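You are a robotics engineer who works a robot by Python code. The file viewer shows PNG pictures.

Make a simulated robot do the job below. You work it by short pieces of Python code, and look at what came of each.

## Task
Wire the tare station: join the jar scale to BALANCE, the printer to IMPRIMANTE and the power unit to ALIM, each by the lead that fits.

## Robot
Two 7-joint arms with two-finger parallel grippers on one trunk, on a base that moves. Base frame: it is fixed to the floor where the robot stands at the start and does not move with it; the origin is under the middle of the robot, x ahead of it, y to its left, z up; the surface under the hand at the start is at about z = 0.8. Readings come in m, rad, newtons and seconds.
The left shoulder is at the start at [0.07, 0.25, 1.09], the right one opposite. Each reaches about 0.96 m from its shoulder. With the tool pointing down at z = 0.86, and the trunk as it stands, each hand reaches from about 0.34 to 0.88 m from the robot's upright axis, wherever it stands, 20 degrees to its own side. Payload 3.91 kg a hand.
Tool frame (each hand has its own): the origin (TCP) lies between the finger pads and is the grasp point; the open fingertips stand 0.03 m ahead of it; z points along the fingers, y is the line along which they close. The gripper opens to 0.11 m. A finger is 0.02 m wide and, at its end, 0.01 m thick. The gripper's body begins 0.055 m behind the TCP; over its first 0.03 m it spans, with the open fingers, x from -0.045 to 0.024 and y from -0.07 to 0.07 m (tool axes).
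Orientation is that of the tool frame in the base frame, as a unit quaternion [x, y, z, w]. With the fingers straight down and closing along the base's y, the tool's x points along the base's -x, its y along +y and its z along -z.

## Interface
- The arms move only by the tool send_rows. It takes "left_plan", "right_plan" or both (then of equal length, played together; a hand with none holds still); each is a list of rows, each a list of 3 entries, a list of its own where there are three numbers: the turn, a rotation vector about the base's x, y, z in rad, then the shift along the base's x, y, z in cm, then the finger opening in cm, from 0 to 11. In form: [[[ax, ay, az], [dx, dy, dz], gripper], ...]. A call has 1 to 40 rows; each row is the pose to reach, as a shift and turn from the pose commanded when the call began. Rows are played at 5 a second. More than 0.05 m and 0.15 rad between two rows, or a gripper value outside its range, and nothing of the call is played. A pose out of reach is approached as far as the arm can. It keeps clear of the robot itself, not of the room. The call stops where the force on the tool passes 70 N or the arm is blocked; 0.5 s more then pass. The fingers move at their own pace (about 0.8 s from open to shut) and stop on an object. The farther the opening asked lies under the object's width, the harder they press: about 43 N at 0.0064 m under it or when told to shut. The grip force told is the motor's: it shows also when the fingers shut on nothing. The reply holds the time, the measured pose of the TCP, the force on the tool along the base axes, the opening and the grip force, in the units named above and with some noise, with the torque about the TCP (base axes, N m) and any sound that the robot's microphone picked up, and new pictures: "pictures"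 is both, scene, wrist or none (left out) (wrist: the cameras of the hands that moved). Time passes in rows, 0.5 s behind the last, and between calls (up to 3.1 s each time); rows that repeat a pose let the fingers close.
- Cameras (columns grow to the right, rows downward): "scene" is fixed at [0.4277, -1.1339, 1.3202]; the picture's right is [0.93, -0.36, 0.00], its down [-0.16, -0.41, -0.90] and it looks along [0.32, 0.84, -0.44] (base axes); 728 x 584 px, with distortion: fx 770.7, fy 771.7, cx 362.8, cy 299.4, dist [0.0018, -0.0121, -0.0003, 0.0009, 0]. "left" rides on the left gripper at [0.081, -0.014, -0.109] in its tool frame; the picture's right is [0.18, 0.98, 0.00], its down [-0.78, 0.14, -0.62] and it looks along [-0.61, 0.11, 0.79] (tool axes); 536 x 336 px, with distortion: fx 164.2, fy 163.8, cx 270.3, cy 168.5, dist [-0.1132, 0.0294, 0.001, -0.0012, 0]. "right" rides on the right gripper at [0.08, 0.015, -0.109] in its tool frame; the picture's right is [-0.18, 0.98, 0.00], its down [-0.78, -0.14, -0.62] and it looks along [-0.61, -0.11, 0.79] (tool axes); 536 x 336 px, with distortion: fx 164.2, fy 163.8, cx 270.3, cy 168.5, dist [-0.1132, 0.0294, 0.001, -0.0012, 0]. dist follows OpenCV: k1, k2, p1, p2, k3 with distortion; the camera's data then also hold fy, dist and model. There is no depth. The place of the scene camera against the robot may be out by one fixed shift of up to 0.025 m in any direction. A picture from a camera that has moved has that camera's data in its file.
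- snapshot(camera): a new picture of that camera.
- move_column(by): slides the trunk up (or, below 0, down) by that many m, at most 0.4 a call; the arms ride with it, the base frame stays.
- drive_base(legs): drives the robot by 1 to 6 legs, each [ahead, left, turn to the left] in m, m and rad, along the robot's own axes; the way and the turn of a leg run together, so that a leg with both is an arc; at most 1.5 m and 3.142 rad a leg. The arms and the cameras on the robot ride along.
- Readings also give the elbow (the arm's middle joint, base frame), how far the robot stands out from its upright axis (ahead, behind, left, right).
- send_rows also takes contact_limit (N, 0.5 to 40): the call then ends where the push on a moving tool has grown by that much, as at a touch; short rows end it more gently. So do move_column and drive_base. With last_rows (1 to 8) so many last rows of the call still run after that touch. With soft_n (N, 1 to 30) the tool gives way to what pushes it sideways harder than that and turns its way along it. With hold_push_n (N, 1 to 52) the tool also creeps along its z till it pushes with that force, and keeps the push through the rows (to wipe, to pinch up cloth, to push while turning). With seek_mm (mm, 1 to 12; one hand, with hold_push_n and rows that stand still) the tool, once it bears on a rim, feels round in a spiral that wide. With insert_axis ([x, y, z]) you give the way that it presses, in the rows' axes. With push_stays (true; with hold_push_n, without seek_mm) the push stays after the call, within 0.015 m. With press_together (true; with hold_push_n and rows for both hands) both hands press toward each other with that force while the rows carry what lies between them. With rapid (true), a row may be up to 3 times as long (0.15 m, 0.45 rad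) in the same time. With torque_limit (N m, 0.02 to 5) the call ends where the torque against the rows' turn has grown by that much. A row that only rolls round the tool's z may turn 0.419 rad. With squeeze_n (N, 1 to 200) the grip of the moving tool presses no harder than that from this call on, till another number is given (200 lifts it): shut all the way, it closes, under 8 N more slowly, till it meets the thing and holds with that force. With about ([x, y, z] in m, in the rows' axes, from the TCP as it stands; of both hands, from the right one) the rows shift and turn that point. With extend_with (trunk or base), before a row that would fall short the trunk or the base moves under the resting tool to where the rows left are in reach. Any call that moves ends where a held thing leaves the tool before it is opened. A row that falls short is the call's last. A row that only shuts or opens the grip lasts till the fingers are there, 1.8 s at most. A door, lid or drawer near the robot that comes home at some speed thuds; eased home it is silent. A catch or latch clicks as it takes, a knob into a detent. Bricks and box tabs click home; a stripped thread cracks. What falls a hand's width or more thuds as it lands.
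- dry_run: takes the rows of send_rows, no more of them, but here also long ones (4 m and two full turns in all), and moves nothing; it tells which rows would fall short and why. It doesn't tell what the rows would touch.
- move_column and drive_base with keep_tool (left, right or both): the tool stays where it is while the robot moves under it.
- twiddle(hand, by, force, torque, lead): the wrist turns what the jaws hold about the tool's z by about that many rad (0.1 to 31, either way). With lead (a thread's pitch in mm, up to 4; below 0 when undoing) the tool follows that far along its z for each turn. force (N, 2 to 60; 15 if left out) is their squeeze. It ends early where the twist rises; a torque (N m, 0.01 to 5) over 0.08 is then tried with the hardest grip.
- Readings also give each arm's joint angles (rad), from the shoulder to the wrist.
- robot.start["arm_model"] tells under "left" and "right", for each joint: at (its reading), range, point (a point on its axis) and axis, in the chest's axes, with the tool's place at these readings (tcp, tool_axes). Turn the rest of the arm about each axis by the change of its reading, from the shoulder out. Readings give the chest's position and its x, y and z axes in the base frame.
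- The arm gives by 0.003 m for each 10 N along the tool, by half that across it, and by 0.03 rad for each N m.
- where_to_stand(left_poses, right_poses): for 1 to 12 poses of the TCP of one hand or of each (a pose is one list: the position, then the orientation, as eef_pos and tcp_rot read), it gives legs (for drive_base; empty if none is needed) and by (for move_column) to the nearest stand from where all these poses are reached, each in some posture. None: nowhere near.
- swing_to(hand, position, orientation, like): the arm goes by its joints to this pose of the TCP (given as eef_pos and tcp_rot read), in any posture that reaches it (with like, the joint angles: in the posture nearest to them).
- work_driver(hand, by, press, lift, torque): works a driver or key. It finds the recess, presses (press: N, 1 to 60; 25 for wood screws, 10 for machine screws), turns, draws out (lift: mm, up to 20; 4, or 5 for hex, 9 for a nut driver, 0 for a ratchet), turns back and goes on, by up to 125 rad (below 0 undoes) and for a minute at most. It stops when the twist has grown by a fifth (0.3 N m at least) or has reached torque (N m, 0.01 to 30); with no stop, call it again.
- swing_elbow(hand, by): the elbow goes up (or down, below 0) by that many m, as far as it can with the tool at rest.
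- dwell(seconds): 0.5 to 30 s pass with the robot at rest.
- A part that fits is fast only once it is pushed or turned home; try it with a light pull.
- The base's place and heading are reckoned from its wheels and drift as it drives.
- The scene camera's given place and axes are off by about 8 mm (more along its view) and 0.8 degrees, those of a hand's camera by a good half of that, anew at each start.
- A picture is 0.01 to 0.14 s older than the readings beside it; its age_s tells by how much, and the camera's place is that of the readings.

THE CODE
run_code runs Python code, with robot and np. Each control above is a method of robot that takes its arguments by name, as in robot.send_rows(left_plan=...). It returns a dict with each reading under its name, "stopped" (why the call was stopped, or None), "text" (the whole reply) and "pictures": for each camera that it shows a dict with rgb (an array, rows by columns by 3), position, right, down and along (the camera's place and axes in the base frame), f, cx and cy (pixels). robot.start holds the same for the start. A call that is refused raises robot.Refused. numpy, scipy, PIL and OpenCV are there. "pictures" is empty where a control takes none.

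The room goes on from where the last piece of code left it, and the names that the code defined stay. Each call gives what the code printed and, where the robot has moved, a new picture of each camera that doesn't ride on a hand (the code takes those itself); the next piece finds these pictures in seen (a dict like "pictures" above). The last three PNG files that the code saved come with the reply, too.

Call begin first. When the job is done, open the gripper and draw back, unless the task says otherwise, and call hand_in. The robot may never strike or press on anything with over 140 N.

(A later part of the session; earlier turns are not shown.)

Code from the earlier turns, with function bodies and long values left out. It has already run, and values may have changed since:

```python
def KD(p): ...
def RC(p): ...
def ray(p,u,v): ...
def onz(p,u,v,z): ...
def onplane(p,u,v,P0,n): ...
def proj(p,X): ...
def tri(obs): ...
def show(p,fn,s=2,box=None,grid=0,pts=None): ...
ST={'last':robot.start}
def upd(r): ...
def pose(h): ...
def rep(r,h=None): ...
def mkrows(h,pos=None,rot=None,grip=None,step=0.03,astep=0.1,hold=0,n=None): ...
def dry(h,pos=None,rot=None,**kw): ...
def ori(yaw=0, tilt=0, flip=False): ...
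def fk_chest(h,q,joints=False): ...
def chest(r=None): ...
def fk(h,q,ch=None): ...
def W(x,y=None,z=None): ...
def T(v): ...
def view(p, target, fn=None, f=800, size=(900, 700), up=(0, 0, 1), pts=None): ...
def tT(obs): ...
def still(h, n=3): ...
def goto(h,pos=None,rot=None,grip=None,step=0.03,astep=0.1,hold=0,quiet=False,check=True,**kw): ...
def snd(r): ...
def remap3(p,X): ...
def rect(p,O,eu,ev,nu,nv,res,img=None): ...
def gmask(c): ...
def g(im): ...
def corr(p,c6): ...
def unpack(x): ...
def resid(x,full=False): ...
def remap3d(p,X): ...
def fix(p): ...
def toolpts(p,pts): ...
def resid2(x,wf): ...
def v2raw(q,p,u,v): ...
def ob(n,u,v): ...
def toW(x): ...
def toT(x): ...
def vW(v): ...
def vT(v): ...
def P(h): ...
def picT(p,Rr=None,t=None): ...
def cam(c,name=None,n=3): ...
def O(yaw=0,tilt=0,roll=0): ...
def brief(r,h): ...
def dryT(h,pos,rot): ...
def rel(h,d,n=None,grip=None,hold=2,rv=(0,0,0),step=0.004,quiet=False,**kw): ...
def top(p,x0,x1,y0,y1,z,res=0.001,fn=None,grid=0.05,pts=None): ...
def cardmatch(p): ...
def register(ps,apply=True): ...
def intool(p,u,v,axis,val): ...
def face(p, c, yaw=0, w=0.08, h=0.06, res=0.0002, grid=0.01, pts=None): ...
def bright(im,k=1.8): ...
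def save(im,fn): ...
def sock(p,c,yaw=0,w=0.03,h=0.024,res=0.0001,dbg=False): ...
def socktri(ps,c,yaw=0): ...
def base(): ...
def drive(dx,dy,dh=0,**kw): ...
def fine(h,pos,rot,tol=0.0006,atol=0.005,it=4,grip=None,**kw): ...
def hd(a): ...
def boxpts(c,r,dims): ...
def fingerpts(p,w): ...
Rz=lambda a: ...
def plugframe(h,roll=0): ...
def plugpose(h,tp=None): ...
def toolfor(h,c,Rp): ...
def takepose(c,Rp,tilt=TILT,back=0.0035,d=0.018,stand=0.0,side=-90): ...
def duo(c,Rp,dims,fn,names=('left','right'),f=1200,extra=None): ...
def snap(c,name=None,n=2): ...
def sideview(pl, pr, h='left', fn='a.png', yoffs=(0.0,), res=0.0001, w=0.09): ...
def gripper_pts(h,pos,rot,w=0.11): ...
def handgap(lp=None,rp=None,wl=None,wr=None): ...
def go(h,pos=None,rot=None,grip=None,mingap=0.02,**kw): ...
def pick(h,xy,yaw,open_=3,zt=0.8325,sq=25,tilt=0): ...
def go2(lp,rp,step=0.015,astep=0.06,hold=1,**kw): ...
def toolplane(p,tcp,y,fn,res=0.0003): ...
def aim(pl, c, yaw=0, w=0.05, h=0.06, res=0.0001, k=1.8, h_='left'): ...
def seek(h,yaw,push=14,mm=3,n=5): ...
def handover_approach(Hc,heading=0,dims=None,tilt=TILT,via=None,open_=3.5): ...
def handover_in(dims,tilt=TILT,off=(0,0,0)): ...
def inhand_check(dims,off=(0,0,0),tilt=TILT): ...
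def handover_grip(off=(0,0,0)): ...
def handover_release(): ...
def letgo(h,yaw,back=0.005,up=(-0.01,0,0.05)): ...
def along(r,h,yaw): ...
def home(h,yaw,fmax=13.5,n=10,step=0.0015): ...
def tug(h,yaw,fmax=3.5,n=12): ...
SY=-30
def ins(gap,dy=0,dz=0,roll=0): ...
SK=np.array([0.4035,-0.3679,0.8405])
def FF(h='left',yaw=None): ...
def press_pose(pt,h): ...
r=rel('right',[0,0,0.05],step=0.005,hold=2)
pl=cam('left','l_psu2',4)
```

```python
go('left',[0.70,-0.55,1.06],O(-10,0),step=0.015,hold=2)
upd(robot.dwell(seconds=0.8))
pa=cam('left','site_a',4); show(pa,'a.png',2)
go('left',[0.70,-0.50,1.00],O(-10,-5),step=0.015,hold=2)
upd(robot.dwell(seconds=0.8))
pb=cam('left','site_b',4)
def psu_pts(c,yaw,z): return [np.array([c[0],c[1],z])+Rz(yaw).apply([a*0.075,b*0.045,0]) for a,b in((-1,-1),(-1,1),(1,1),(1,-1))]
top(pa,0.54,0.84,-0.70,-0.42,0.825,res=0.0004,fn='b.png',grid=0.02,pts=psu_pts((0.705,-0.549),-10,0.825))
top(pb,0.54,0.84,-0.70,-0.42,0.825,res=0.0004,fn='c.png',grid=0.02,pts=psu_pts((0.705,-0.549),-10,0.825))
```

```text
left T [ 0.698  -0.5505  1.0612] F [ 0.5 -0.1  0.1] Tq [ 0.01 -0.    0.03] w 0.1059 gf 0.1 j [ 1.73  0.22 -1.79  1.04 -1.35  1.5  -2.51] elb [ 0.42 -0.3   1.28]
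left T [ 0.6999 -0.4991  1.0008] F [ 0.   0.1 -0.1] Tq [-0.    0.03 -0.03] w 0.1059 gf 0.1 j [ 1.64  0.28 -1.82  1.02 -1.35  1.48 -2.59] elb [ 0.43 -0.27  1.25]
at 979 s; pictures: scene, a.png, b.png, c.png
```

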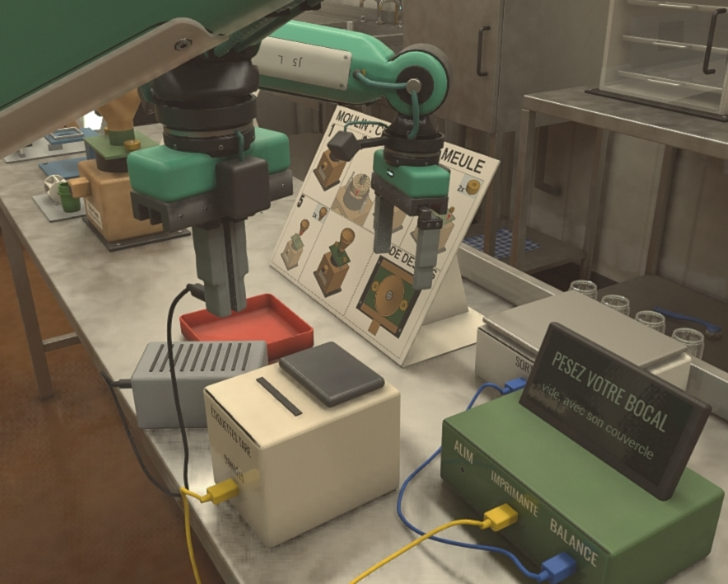

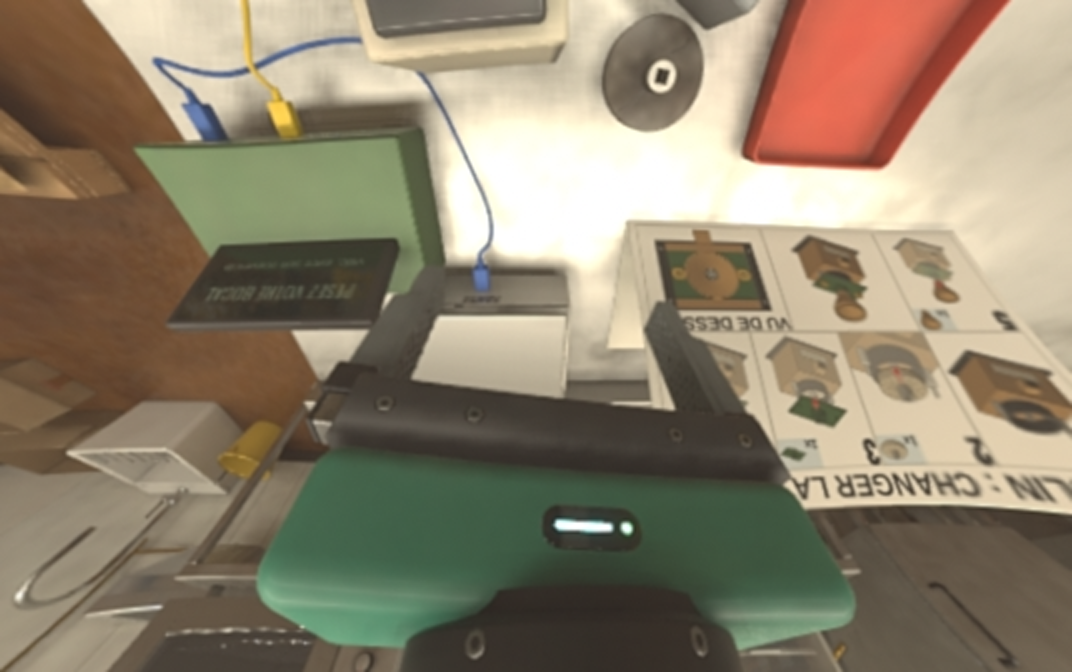

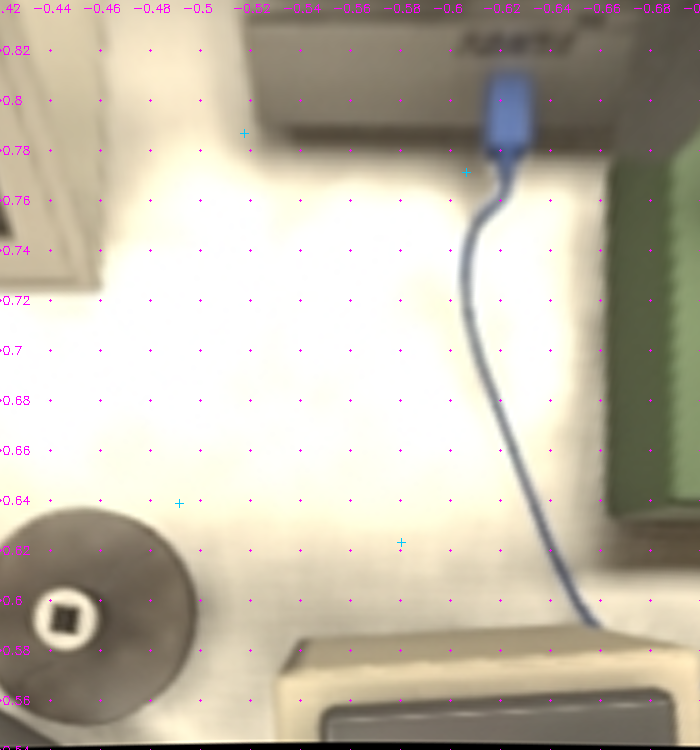

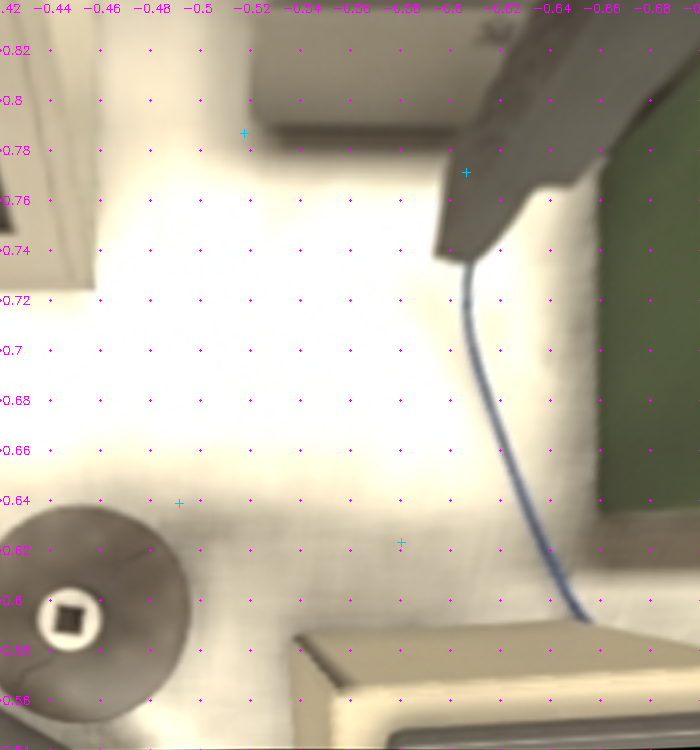

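```python
PC=np.array([0.471,-0.406]); PY=-31
go('left',[0.62,-0.45,1.05],O(-20,0),step=0.02,quiet=True)
go('left',[PC[0],PC[1],1.0],O(PY,0),step=0.02,quiet=True)
go('left',[PC[0],PC[1],0.935],O(PY,0),step=0.01,hold=2,grip=11)
upd(robot.dwell(seconds=0.8))
pl=cam('left','psu_top',4); show(pl,'a.png',2)
top(pl,0.36,0.60,-0.52,-0.28,0.873,res=0.0003,fn='b.png',grid=0.02,pts=psu_pts(PC,PY,0.873)+[P('left')[0]])
```

```text
left T [ 0.4706 -0.4063  0.9349] F [ 0.4  0.3 -0.3] Tq [ 0.    0.01 -0.01] w 0.11 gf 0.0 j [ 1.66  0.82 -1.95  2.01 -1.66  1.27 -2.48] elb [ 0.32 -0.09  1.24]
at 985 s; pictures: scene, a.png, b.png
```

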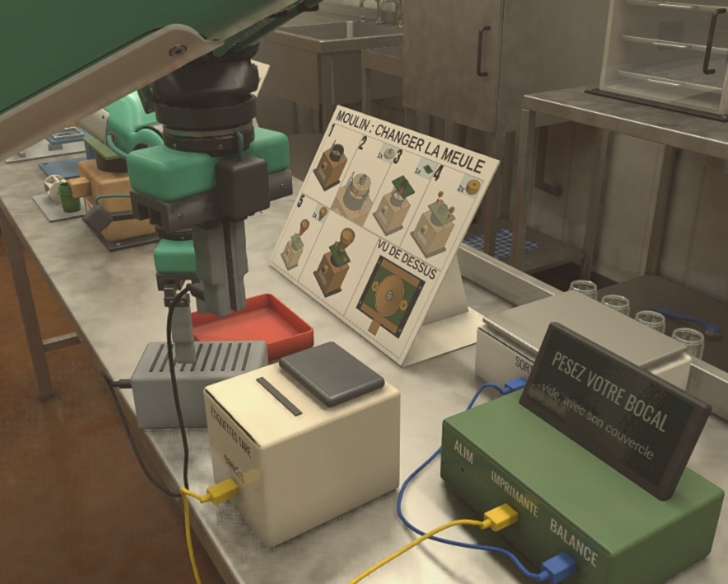

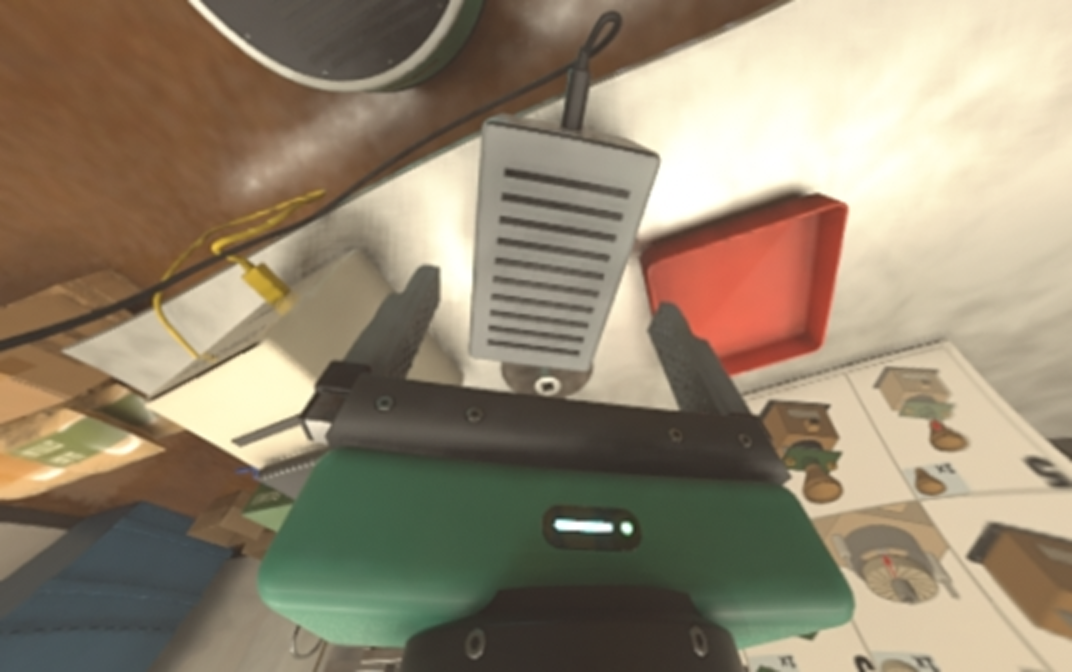

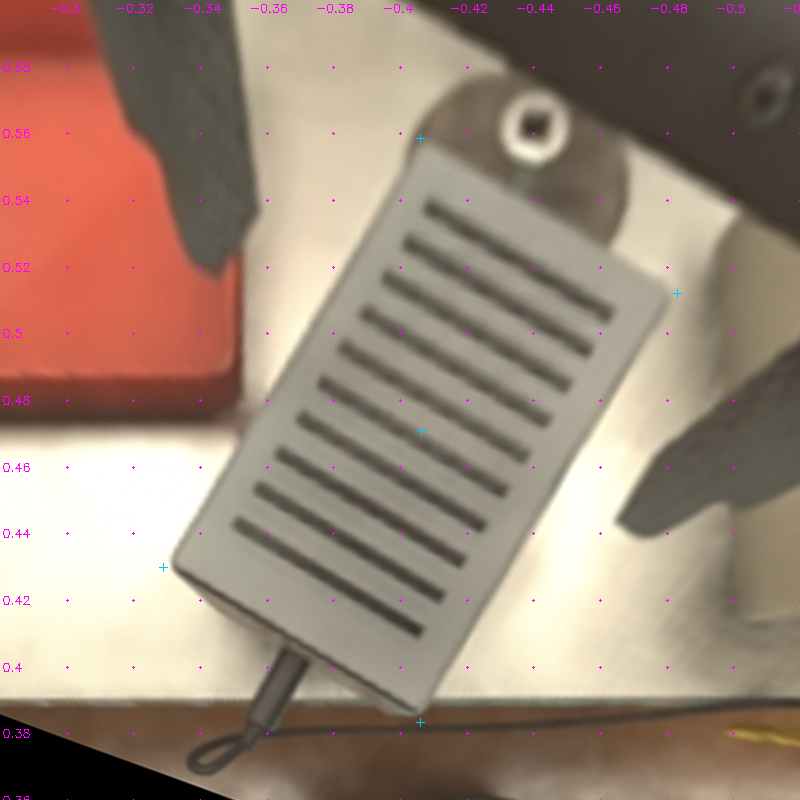

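```python
go('left',[PC[0],PC[1],0.870],O(PY,0),step=0.006,hold=2,contact_limit=4)
r=rel('left',[0,0,0],grip=0,hold=6,squeeze_n=200); snd(r)
G0=P('left')
if 0.085<r['left_width']<0.095:
    r=rel('left',[0,0,0.025],step=0.003,hold=4); snd(r); print(vT(r['left_mean force']))
pl=cam('left','psu_lift',3); show(pl,'a.png',2)
```

```text
left T [ 0.4713 -0.4045  0.8707] F [-1.   0.4 -0.3] Tq [ 0.01 -0.01 -0.02] w 0.11 gf 0.1 j [ 1.56  0.79 -2.01  1.96 -1.75  1.17 -2.47] elb [ 0.33 -0.09  1.21]
left T [ 0.4715 -0.4065  0.871 ] F [ 1.7 -0.8  0.4] Tq [ 0.59  0.24 -0.16] w 0.0898 gf 42.7 j [ 1.56  0.78 -2.    1.96 -1.75  1.17 -2.46] elb [ 0.33 -0.09  1.21]
left T [ 0.4706 -0.4048  0.8951] F [ -0.    0.1 -15.9] Tq [ 0.02 -0.    0.01] w 0.0898 gf 43.1 j [ 1.6   0.81 -1.98  1.99 -1.72  1.2  -2.47] elb [ 0.33 -0.09  1.22]
[ -0.0129   0.0845 -15.93  ]
at 993 s; pictures: scene, a.png
```

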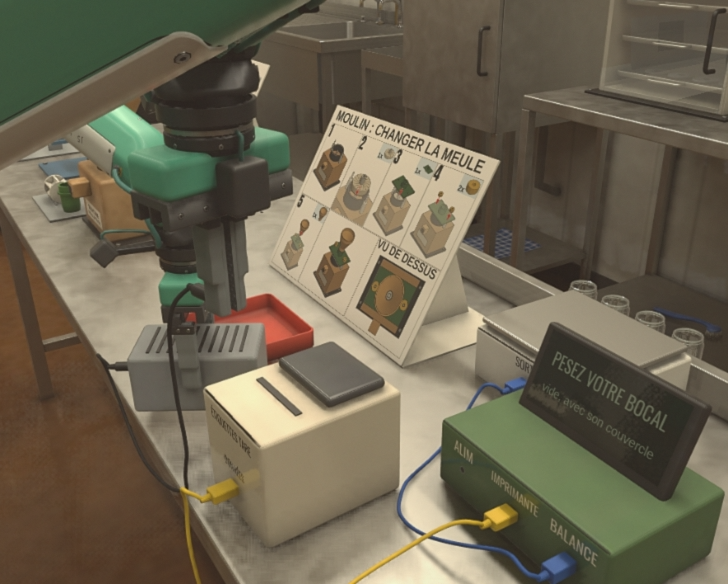

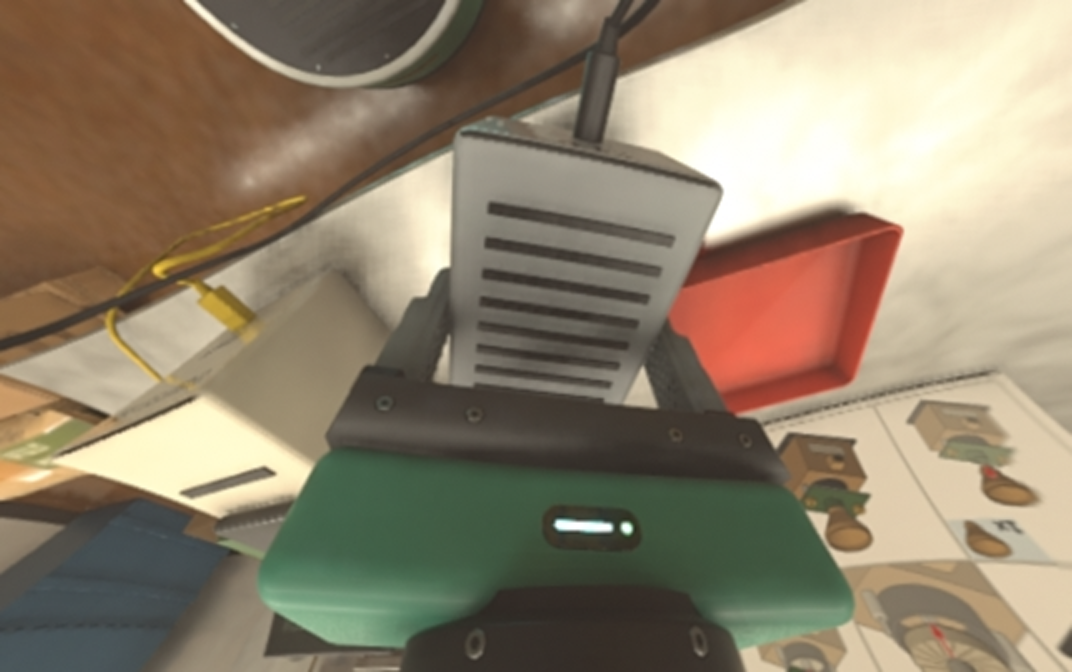

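```python
go('left',[PC[0],PC[1],1.08],O(PY,0),step=0.01,hold=1)
go('right',[0.42,-0.83,1.17],O(-80,0),step=0.01,hold=2)
upd(robot.dwell(seconds=0.5))
pl=cam('left','c1',2); show(pl,'a.png',2); pr=cam('right','c1r',2); show(pr,'b.png',2)
```

```text
left T [ 0.4722 -0.4068  1.0809] F [  0.    0.1 -16.6] Tq [-0.03  0.01 -0.01] w 0.0898 gf 43.0 j [ 1.86  0.86 -1.8   2.05 -1.41  1.48 -2.51] elb [ 0.3  -0.07  1.3 ]
right T [ 0.4216 -0.8285  1.171 ] F [ 0.2 -0.2 -0. ] Tq [-0.01 -0.01  0.  ] w 0.0042 gf 27.2 j [ 2.22  0.87 -1.93  2.12 -1.15  1.5  -0.6 ] elb [ 0.24 -1.16  1.38]
at 1003 s; pictures: scene, a.png, b.png
```

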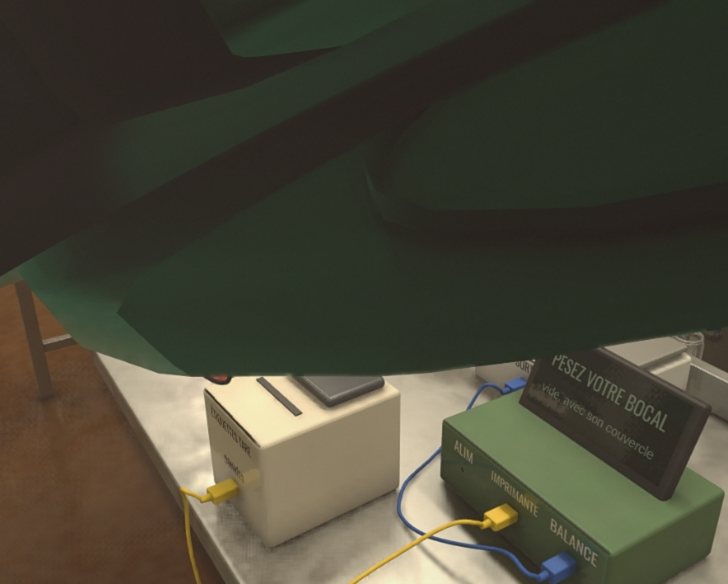

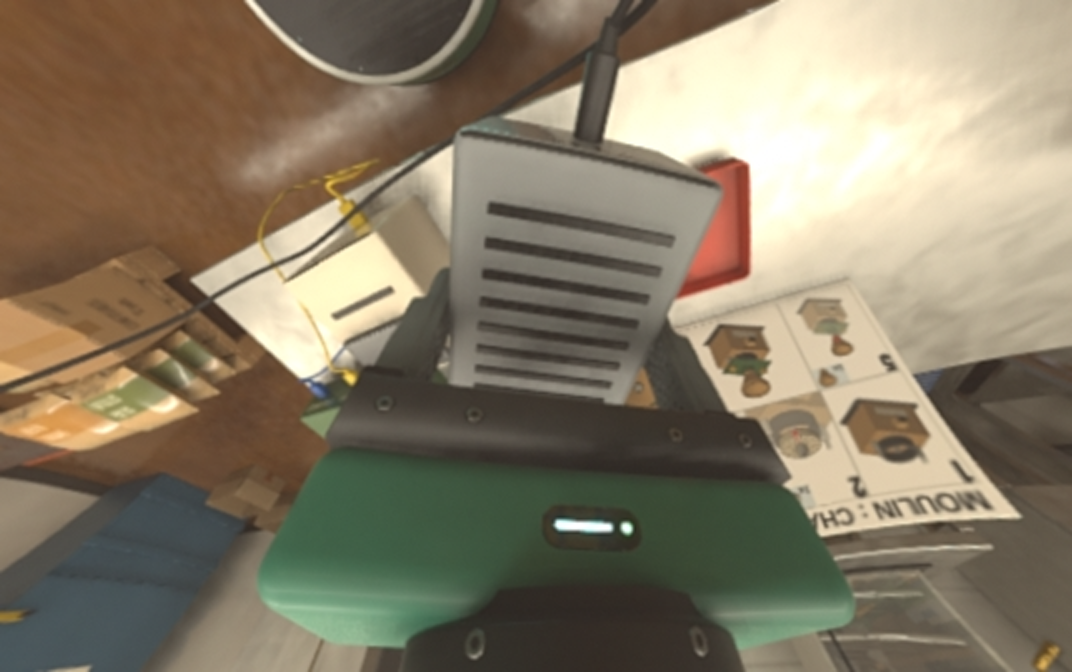

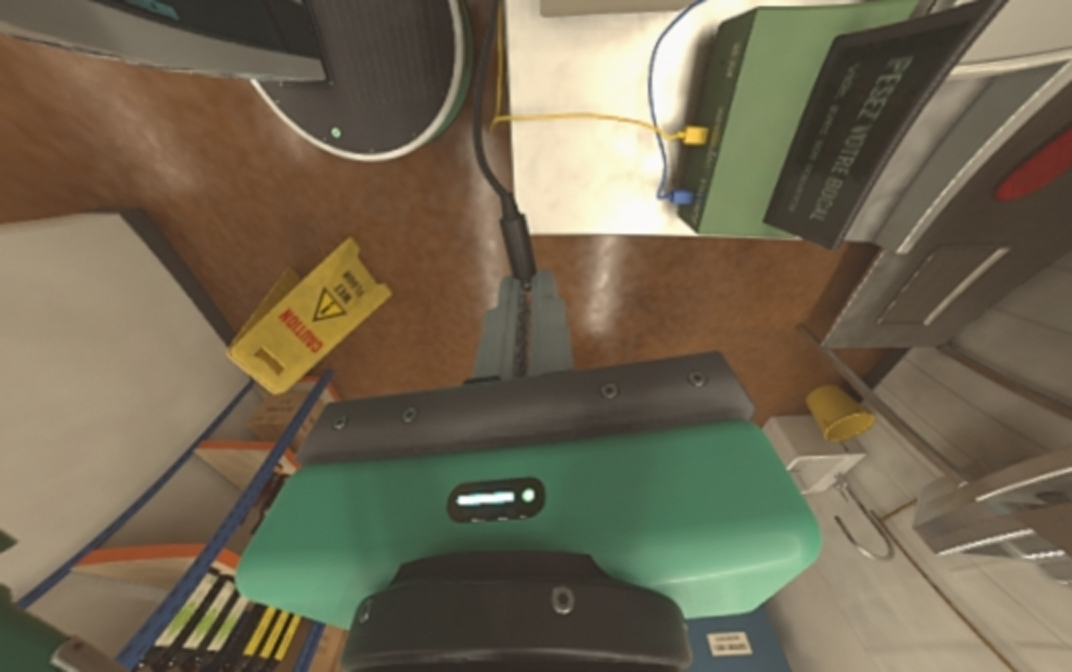

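```python
FC=np.array([0.710,-0.552]); FY=-3
go('left',[0.56,-0.46,1.08],O(-20,0),step=0.01,hold=1)
go('right',[0.36,-0.86,1.16],O(-90,0),step=0.01,hold=1)
go('left',[FC[0],FC[1],1.08],O(FY,0),step=0.01,hold=2)
go('right',[0.36,-0.83,1.11],O(-100,0),step=0.01,hold=1)
go('left',[FC[0],FC[1],1.0],O(FY,0),step=0.008,hold=2,contact_limit=5)
upd(robot.dwell(seconds=0.5))
pl=cam('left','c2',3); show(pl,'a.png',2); pr=cam('right','c2r',2); show(pr,'b.png',2)
```

```text
left T [ 0.5601 -0.4594  1.0791] F [ -0.1  -0.1 -16.2] Tq [-0.01 -0.03  0.02] w 0.0898 gf 43.1 j [ 1.84  0.63 -1.8   1.72 -1.37  1.47 -2.43] elb [ 0.36 -0.15  1.31]
right T [ 0.3601 -0.8581  1.1594] F [ 0.2 -0.2 -0.2] Tq [-0.02 -0.01  0.  ] w 0.0042 gf 26.8 j [ 2.28  1.02 -1.96  2.31 -1.16  1.51 -0.38] elb [ 0.2  -1.2   1.36]
left T [ 0.709  -0.551   1.0805] F [  0.1  -0.2 -15.9] Tq [-0.01  0.03  0.01] w 0.0898 gf 43.2 j [ 1.75  0.2  -1.8   0.99 -1.32  1.51 -2.42] elb [ 0.42 -0.31  1.29]
right T [ 0.3612 -0.8298  1.1089] F [-0.2  0.1  0.1] Tq [ 0.01 -0.02 -0.04] w 0.0042 gf 26.6 j [ 2.21  0.93 -2.02  2.35 -1.25  1.38 -0.1 ] elb [ 0.23 -1.17  1.37]
left T [ 0.7097 -0.5503  0.9996] F [  0.3   0.1 -16. ] Tq [0.01 0.02 0.  ] w 0.0898 gf 43.0 j [ 1.65  0.2  -1.83  1.   -1.38  1.41 -2.41] elb [ 0.43 -0.3   1.25]
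at 1020 s; pictures: scene, a.png, b.png
```

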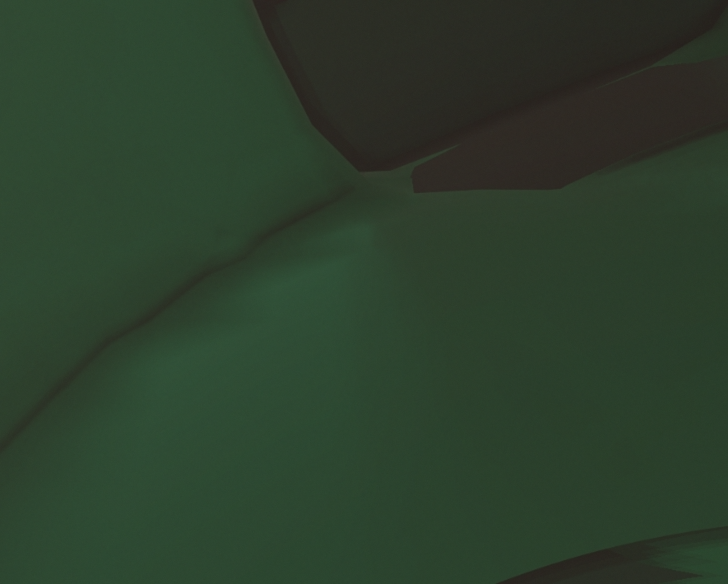

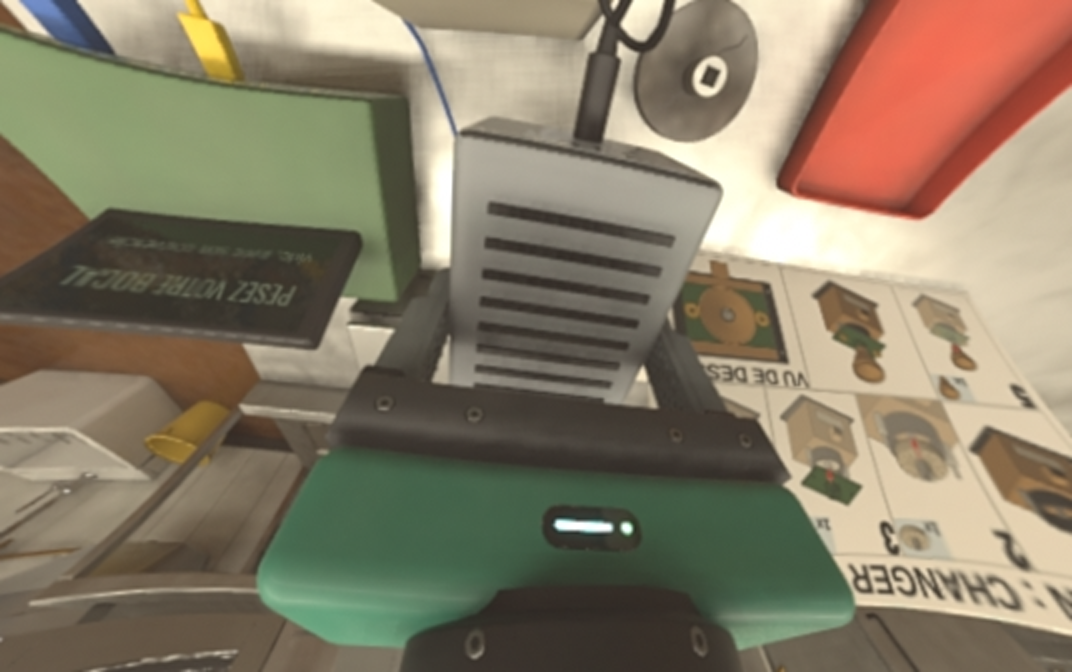

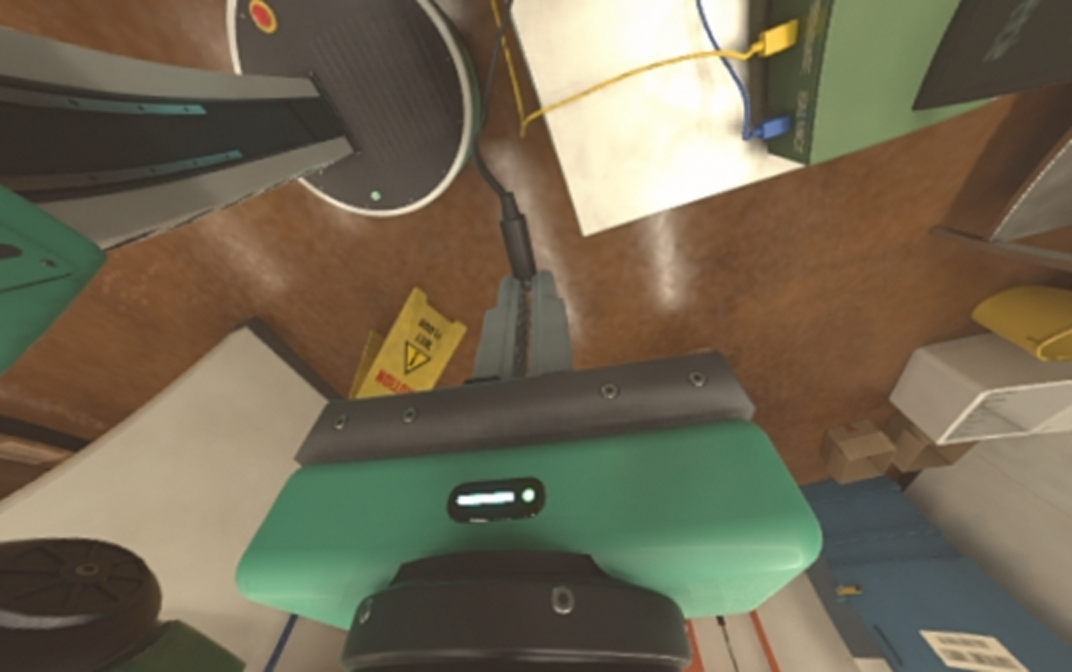

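```python
go('right',[0.38,-0.76,1.13],O(-10,15),step=0.01,astep=0.06,hold=1)
r=upd(robot.swing_elbow(hand='right',by=-0.12)); brief(r,'right')
upd(robot.dwell(seconds=0.5))
pr=cam('right','c3r',3); show(pr,'b.png',2)
view(pr,[0.6,-0.56,0.92],'a.png',f=900)
```

```text
right T [ 0.3774 -0.7591  1.1316] F [-0.4 -0.1  0.1] Tq [-0.02  0.02  0.  ] w 0.0042 gf 27.4 j [ 2.16  0.72 -1.86  2.37 -1.45  1.38 -1.37] elb [ 0.29 -1.11  1.39]
right T [ 0.3771 -0.7592  1.1317] F [-0.5 -0.1  0.5] Tq [-0.03  0.02 -0.03] w 0.0042 gf 26.9 j [ 1.74  0.74 -1.43  2.37 -1.56  1.72 -1.35] elb [ 0.33 -1.12  1.28]
at 1028 s; pictures: scene, b.png, a.png
```

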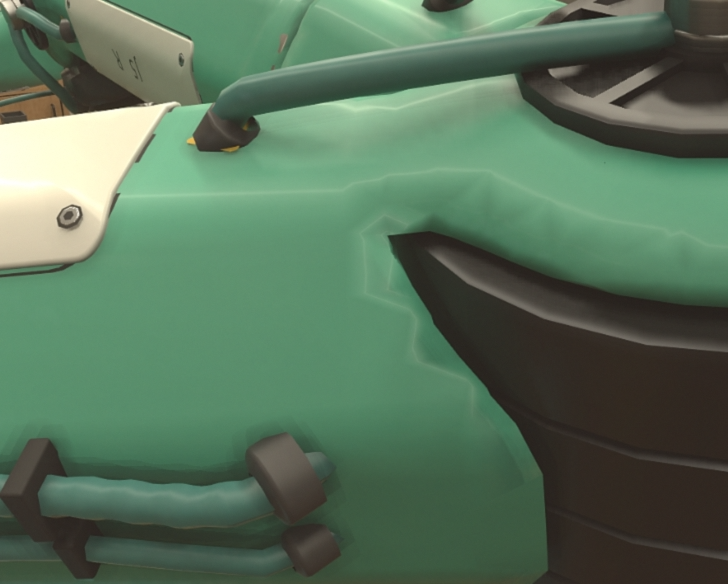

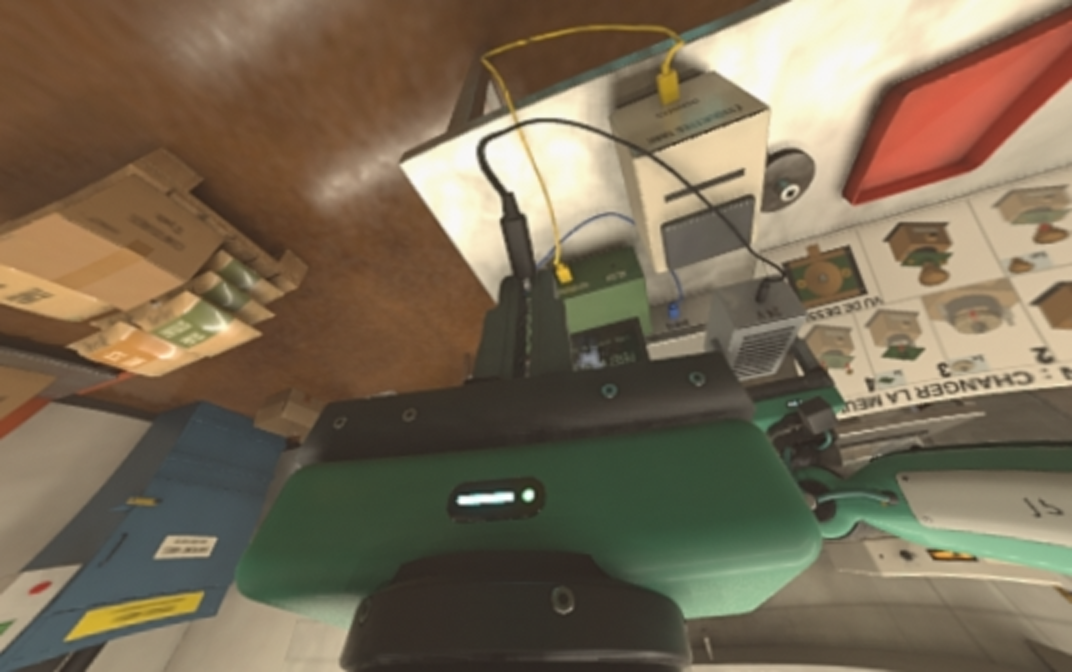

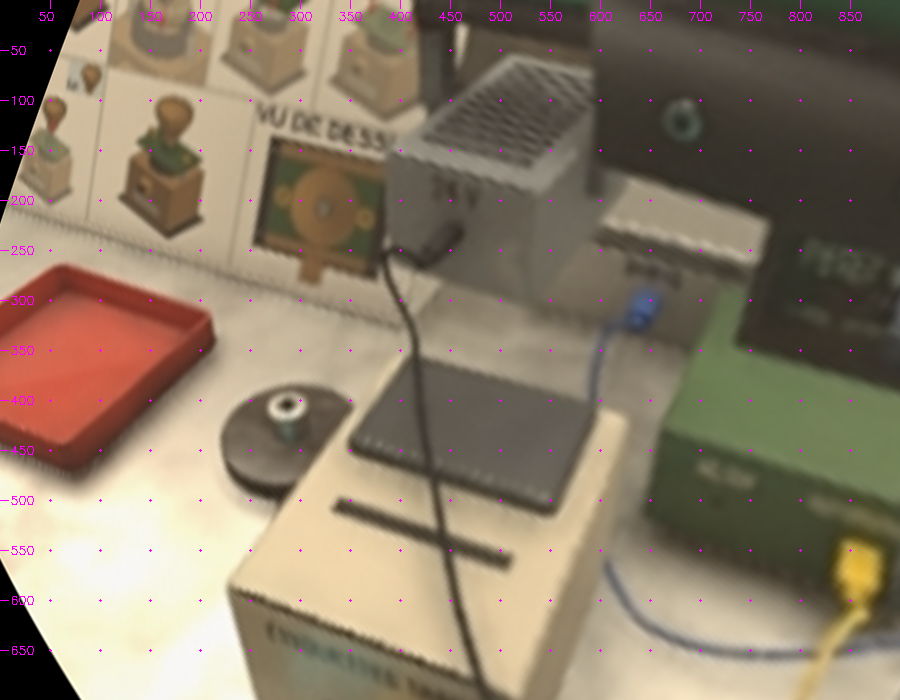

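```python
go('left',[FC[0],FC[1],0.94],O(FY,0),step=0.005,hold=1,contact_limit=4)
fine('left',[FC[0],FC[1],0.94],O(FY,0),it=1)
go('left',[FC[0],FC[1],0.895],O(FY,0),step=0.005,hold=2,contact_limit=4)
upd(robot.dwell(seconds=0.5)); brief(ST['last'],'right')
pl=cam('left','c4',3); show(pl,'b.png',2)
pr=cam('right','c4r',3); view(pr,[0.68,-0.58,0.86],'a.png',f=1300)
```

```text
left T [ 0.71   -0.5532  0.9389] F [  0.2   0.2 -15.8] Tq [0.02 0.02 0.03] w 0.0898 gf 43.2 j [ 1.59  0.17 -1.89  0.96 -1.38  1.32 -2.42] elb [ 0.43 -0.32  1.22]
fine left d mm [ 0.6 -0.5 -0.1] drot deg [0.01 0.11 0.05] F [ -0.   -0.1 -15.7] it 1
left T [ 0.7092 -0.5497  0.8955] F [ -0.1  -0.  -15.7] Tq [0.01 0.03 0.01] w 0.0898 gf 42.2 j [ 1.52  0.16 -1.9   0.93 -1.4   1.26 -2.43] elb [ 0.43 -0.32  1.2 ]
right T [ 0.3775 -0.7592  1.1316] F [-0.   0.4 -0.1] Tq [-0.04  0.01  0.01] w 0.0042 gf 26.9 j [ 1.75  0.74 -1.43  2.37 -1.55  1.72 -1.35] elb [ 0.33 -1.12  1.28]
at 1035 s; pictures: scene, b.png, a.png
```

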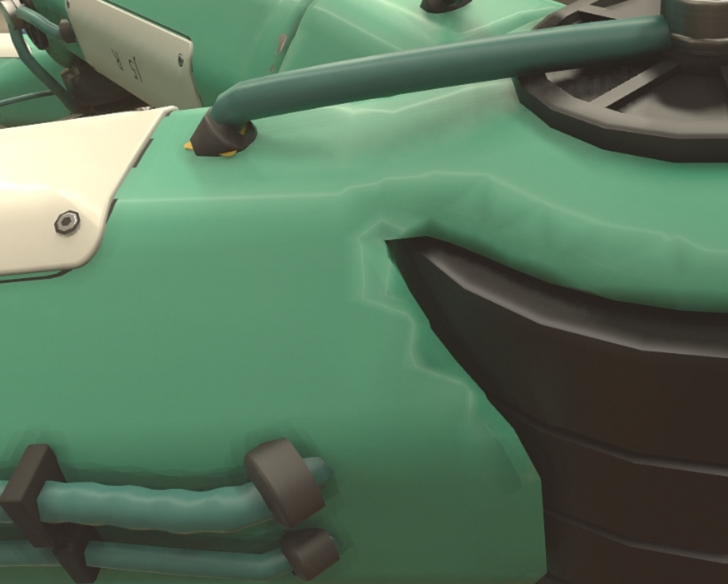

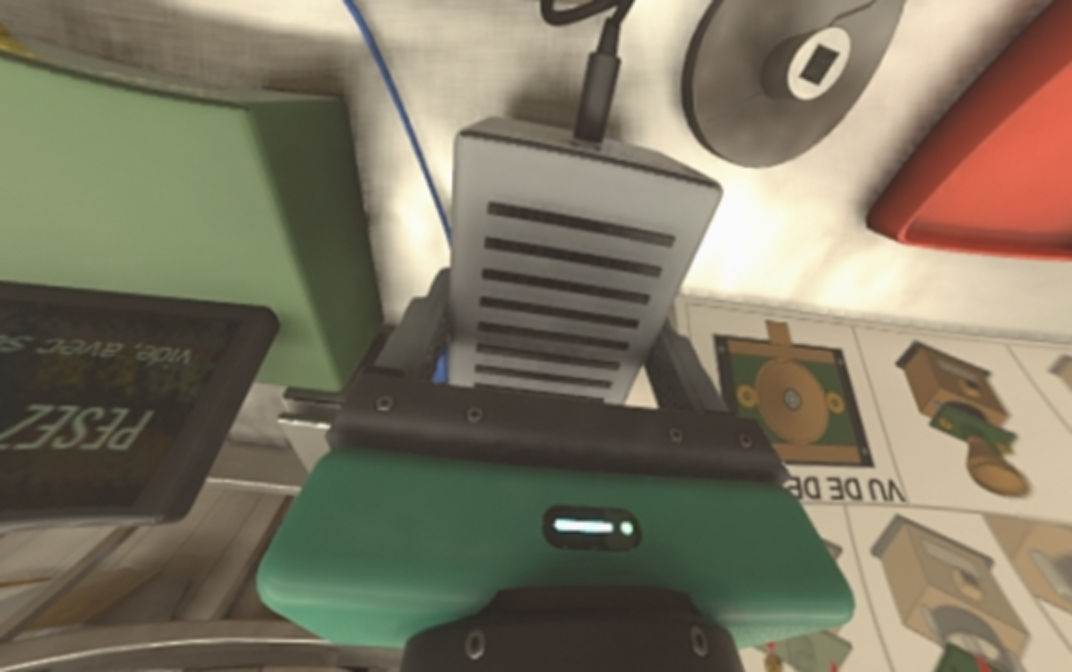

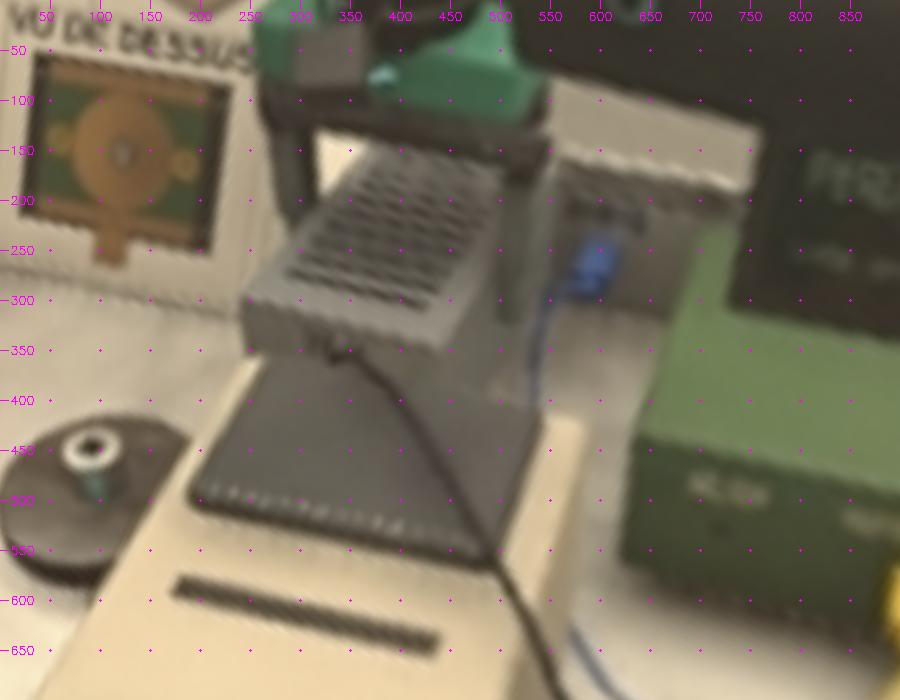

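```python
r=rel('left',[0,0,-0.030],step=0.002,hold=2,contact_limit=8); snd(r)
for i in range(6):
    f=vT(upd(robot.dwell(seconds=0.5))['left_mean force']); print(np.round(f,1),P('left')[0])
    if f[2]>-2: break
    r=rel('left',[0,0,-0.0015],step=0.001,hold=2,quiet=True); snd(r)
if f[2]>-2:
    r=rel('left',[0,0,0],grip=10.2,hold=5); snd(r)
    r=rel('left',[0,0,0.07],step=0.006,hold=2,contact_limit=4); snd(r)
upd(robot.dwell(seconds=0.5))
pl=cam('left','c5',4); show(pl,'b.png',2)
top(pl,0.56,0.84,-0.70,-0.44,0.873,res=0.0004,fn='a.png',grid=0.02,pts=psu_pts(FC,FY,0.873))
```

```text
left T [ 0.7096 -0.5515  0.8711] F [ -1.7  -0.9 -10.6] Tq [ 0.11 -0.41 -0.05] w 0.0898 gf 42.7 j [ 1.48  0.14 -1.9   0.88 -1.42  1.25 -2.45] elb [ 0.43 -0.33  1.18]
STOPPED stopped in row 17 (left hand): the force on the tool changed by as much as was asked; the commanded pose now lies on the row's line, as far along as the tool got
[ -0.6  -0.  -13.4] [ 0.7096 -0.5514  0.8711]
[-0.6 -0.1 -8.8] [ 0.7086 -0.5515  0.871 ]
[-2.2 -0.  -5.8] [ 0.7101 -0.5514  0.8708]
[-2.6  1.3 -2.9] [ 0.7107 -0.5511  0.8709]
[ 2.   1.4 -0.2] [ 0.7106 -0.5511  0.8708]
left T [ 0.7079 -0.5519  0.8711] F [-0.1 -0.  -1.4] Tq [-0.   -0.01 -0.01] w 0.1019 gf 0.1 j [ 1.48  0.14 -1.9   0.88 -1.42  1.24 -2.45] elb [ 0.43 -0.33  1.18]
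left T [ 0.7106 -0.5524  0.933 ] F [ 0.5  0.2 -0.1] Tq [0.03 0.04 0.04] w 0.1019 gf 0.1 j [ 1.57  0.17 -1.87  0.94 -1.4   1.32 -2.43] elb [ 0.43 -0.32  1.21]
at 1052 s; pictures: scene, b.png, a.png
```

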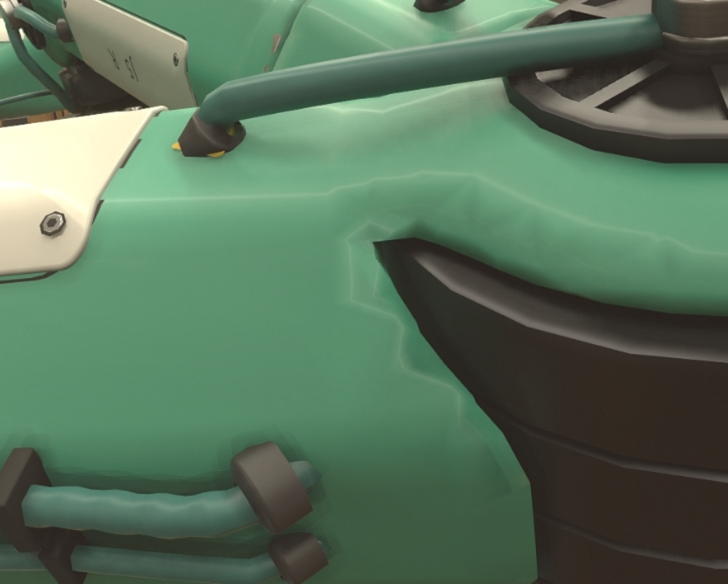

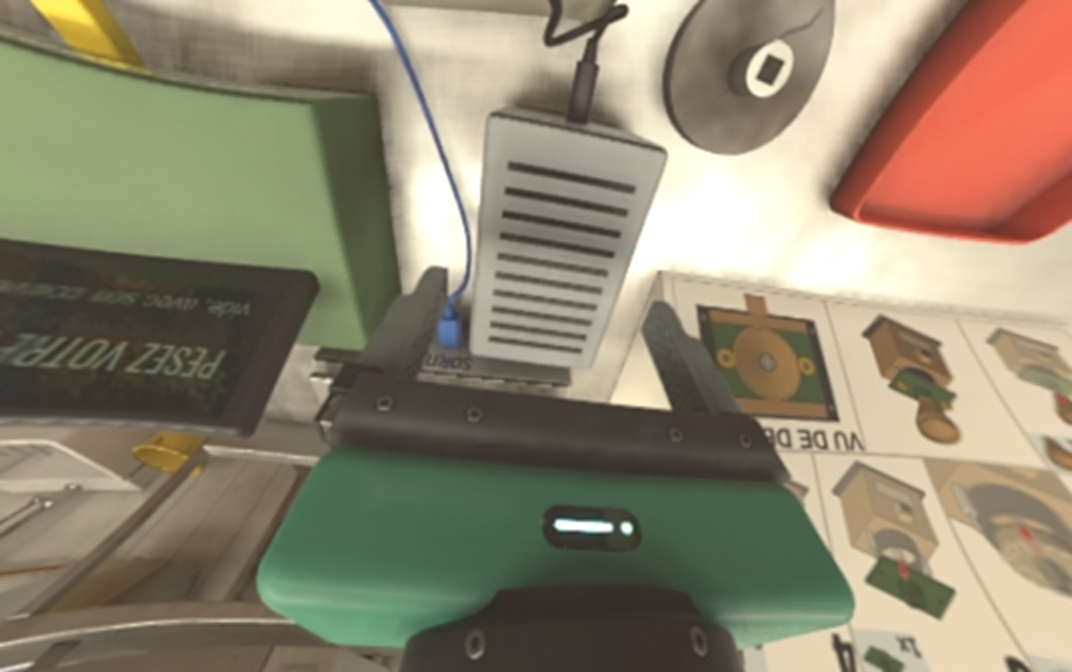

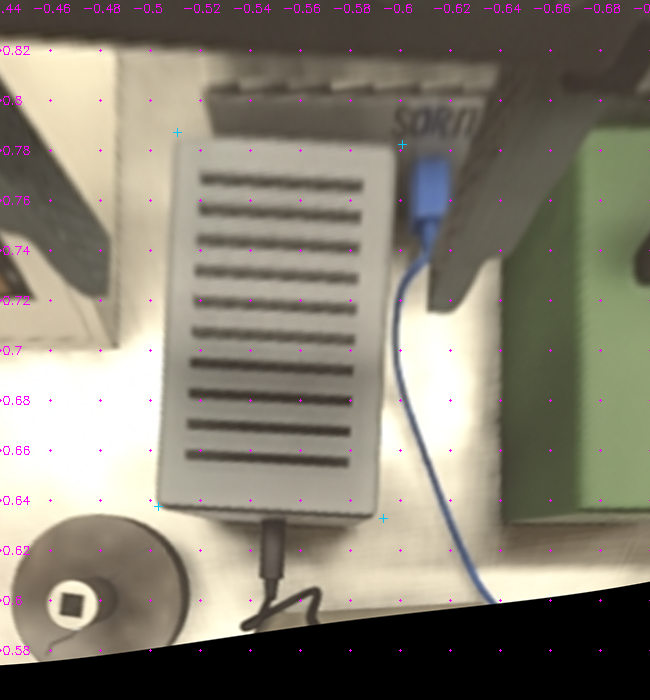

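```python
go('left',[0.68,-0.54,1.08],O(-3,0),step=0.015,grip=3.2,quiet=True)
go('left',[0.53,-0.44,1.12],O(5,22),step=0.015,quiet=True)
drive(0.07,-0.09,0)
upd(robot.dwell(seconds=0.8))
pl=cam('left','l_al',4); show(pl,'a.png',2)
register([pl],True); print(base(),P('left')[0],P('right')[0])
pr=cam('right','r_al',3); show(pr,'b.png',2)
```

```text
base (array([ 0.0355, -0.7029]), np.float64(-0.664245596469606)) None
matches [33] dx,dy,dyaw [-0.0009 -0.0011 -0.0042] res 0.06784253875230206
(array([ 0.0379, -0.7046]), np.float64(-0.4258508505484251)) [ 0.6013 -0.5297  1.1187] [ 0.4506 -0.852   1.131 ]
at 1061 s; pictures: scene, a.png, b.png
```

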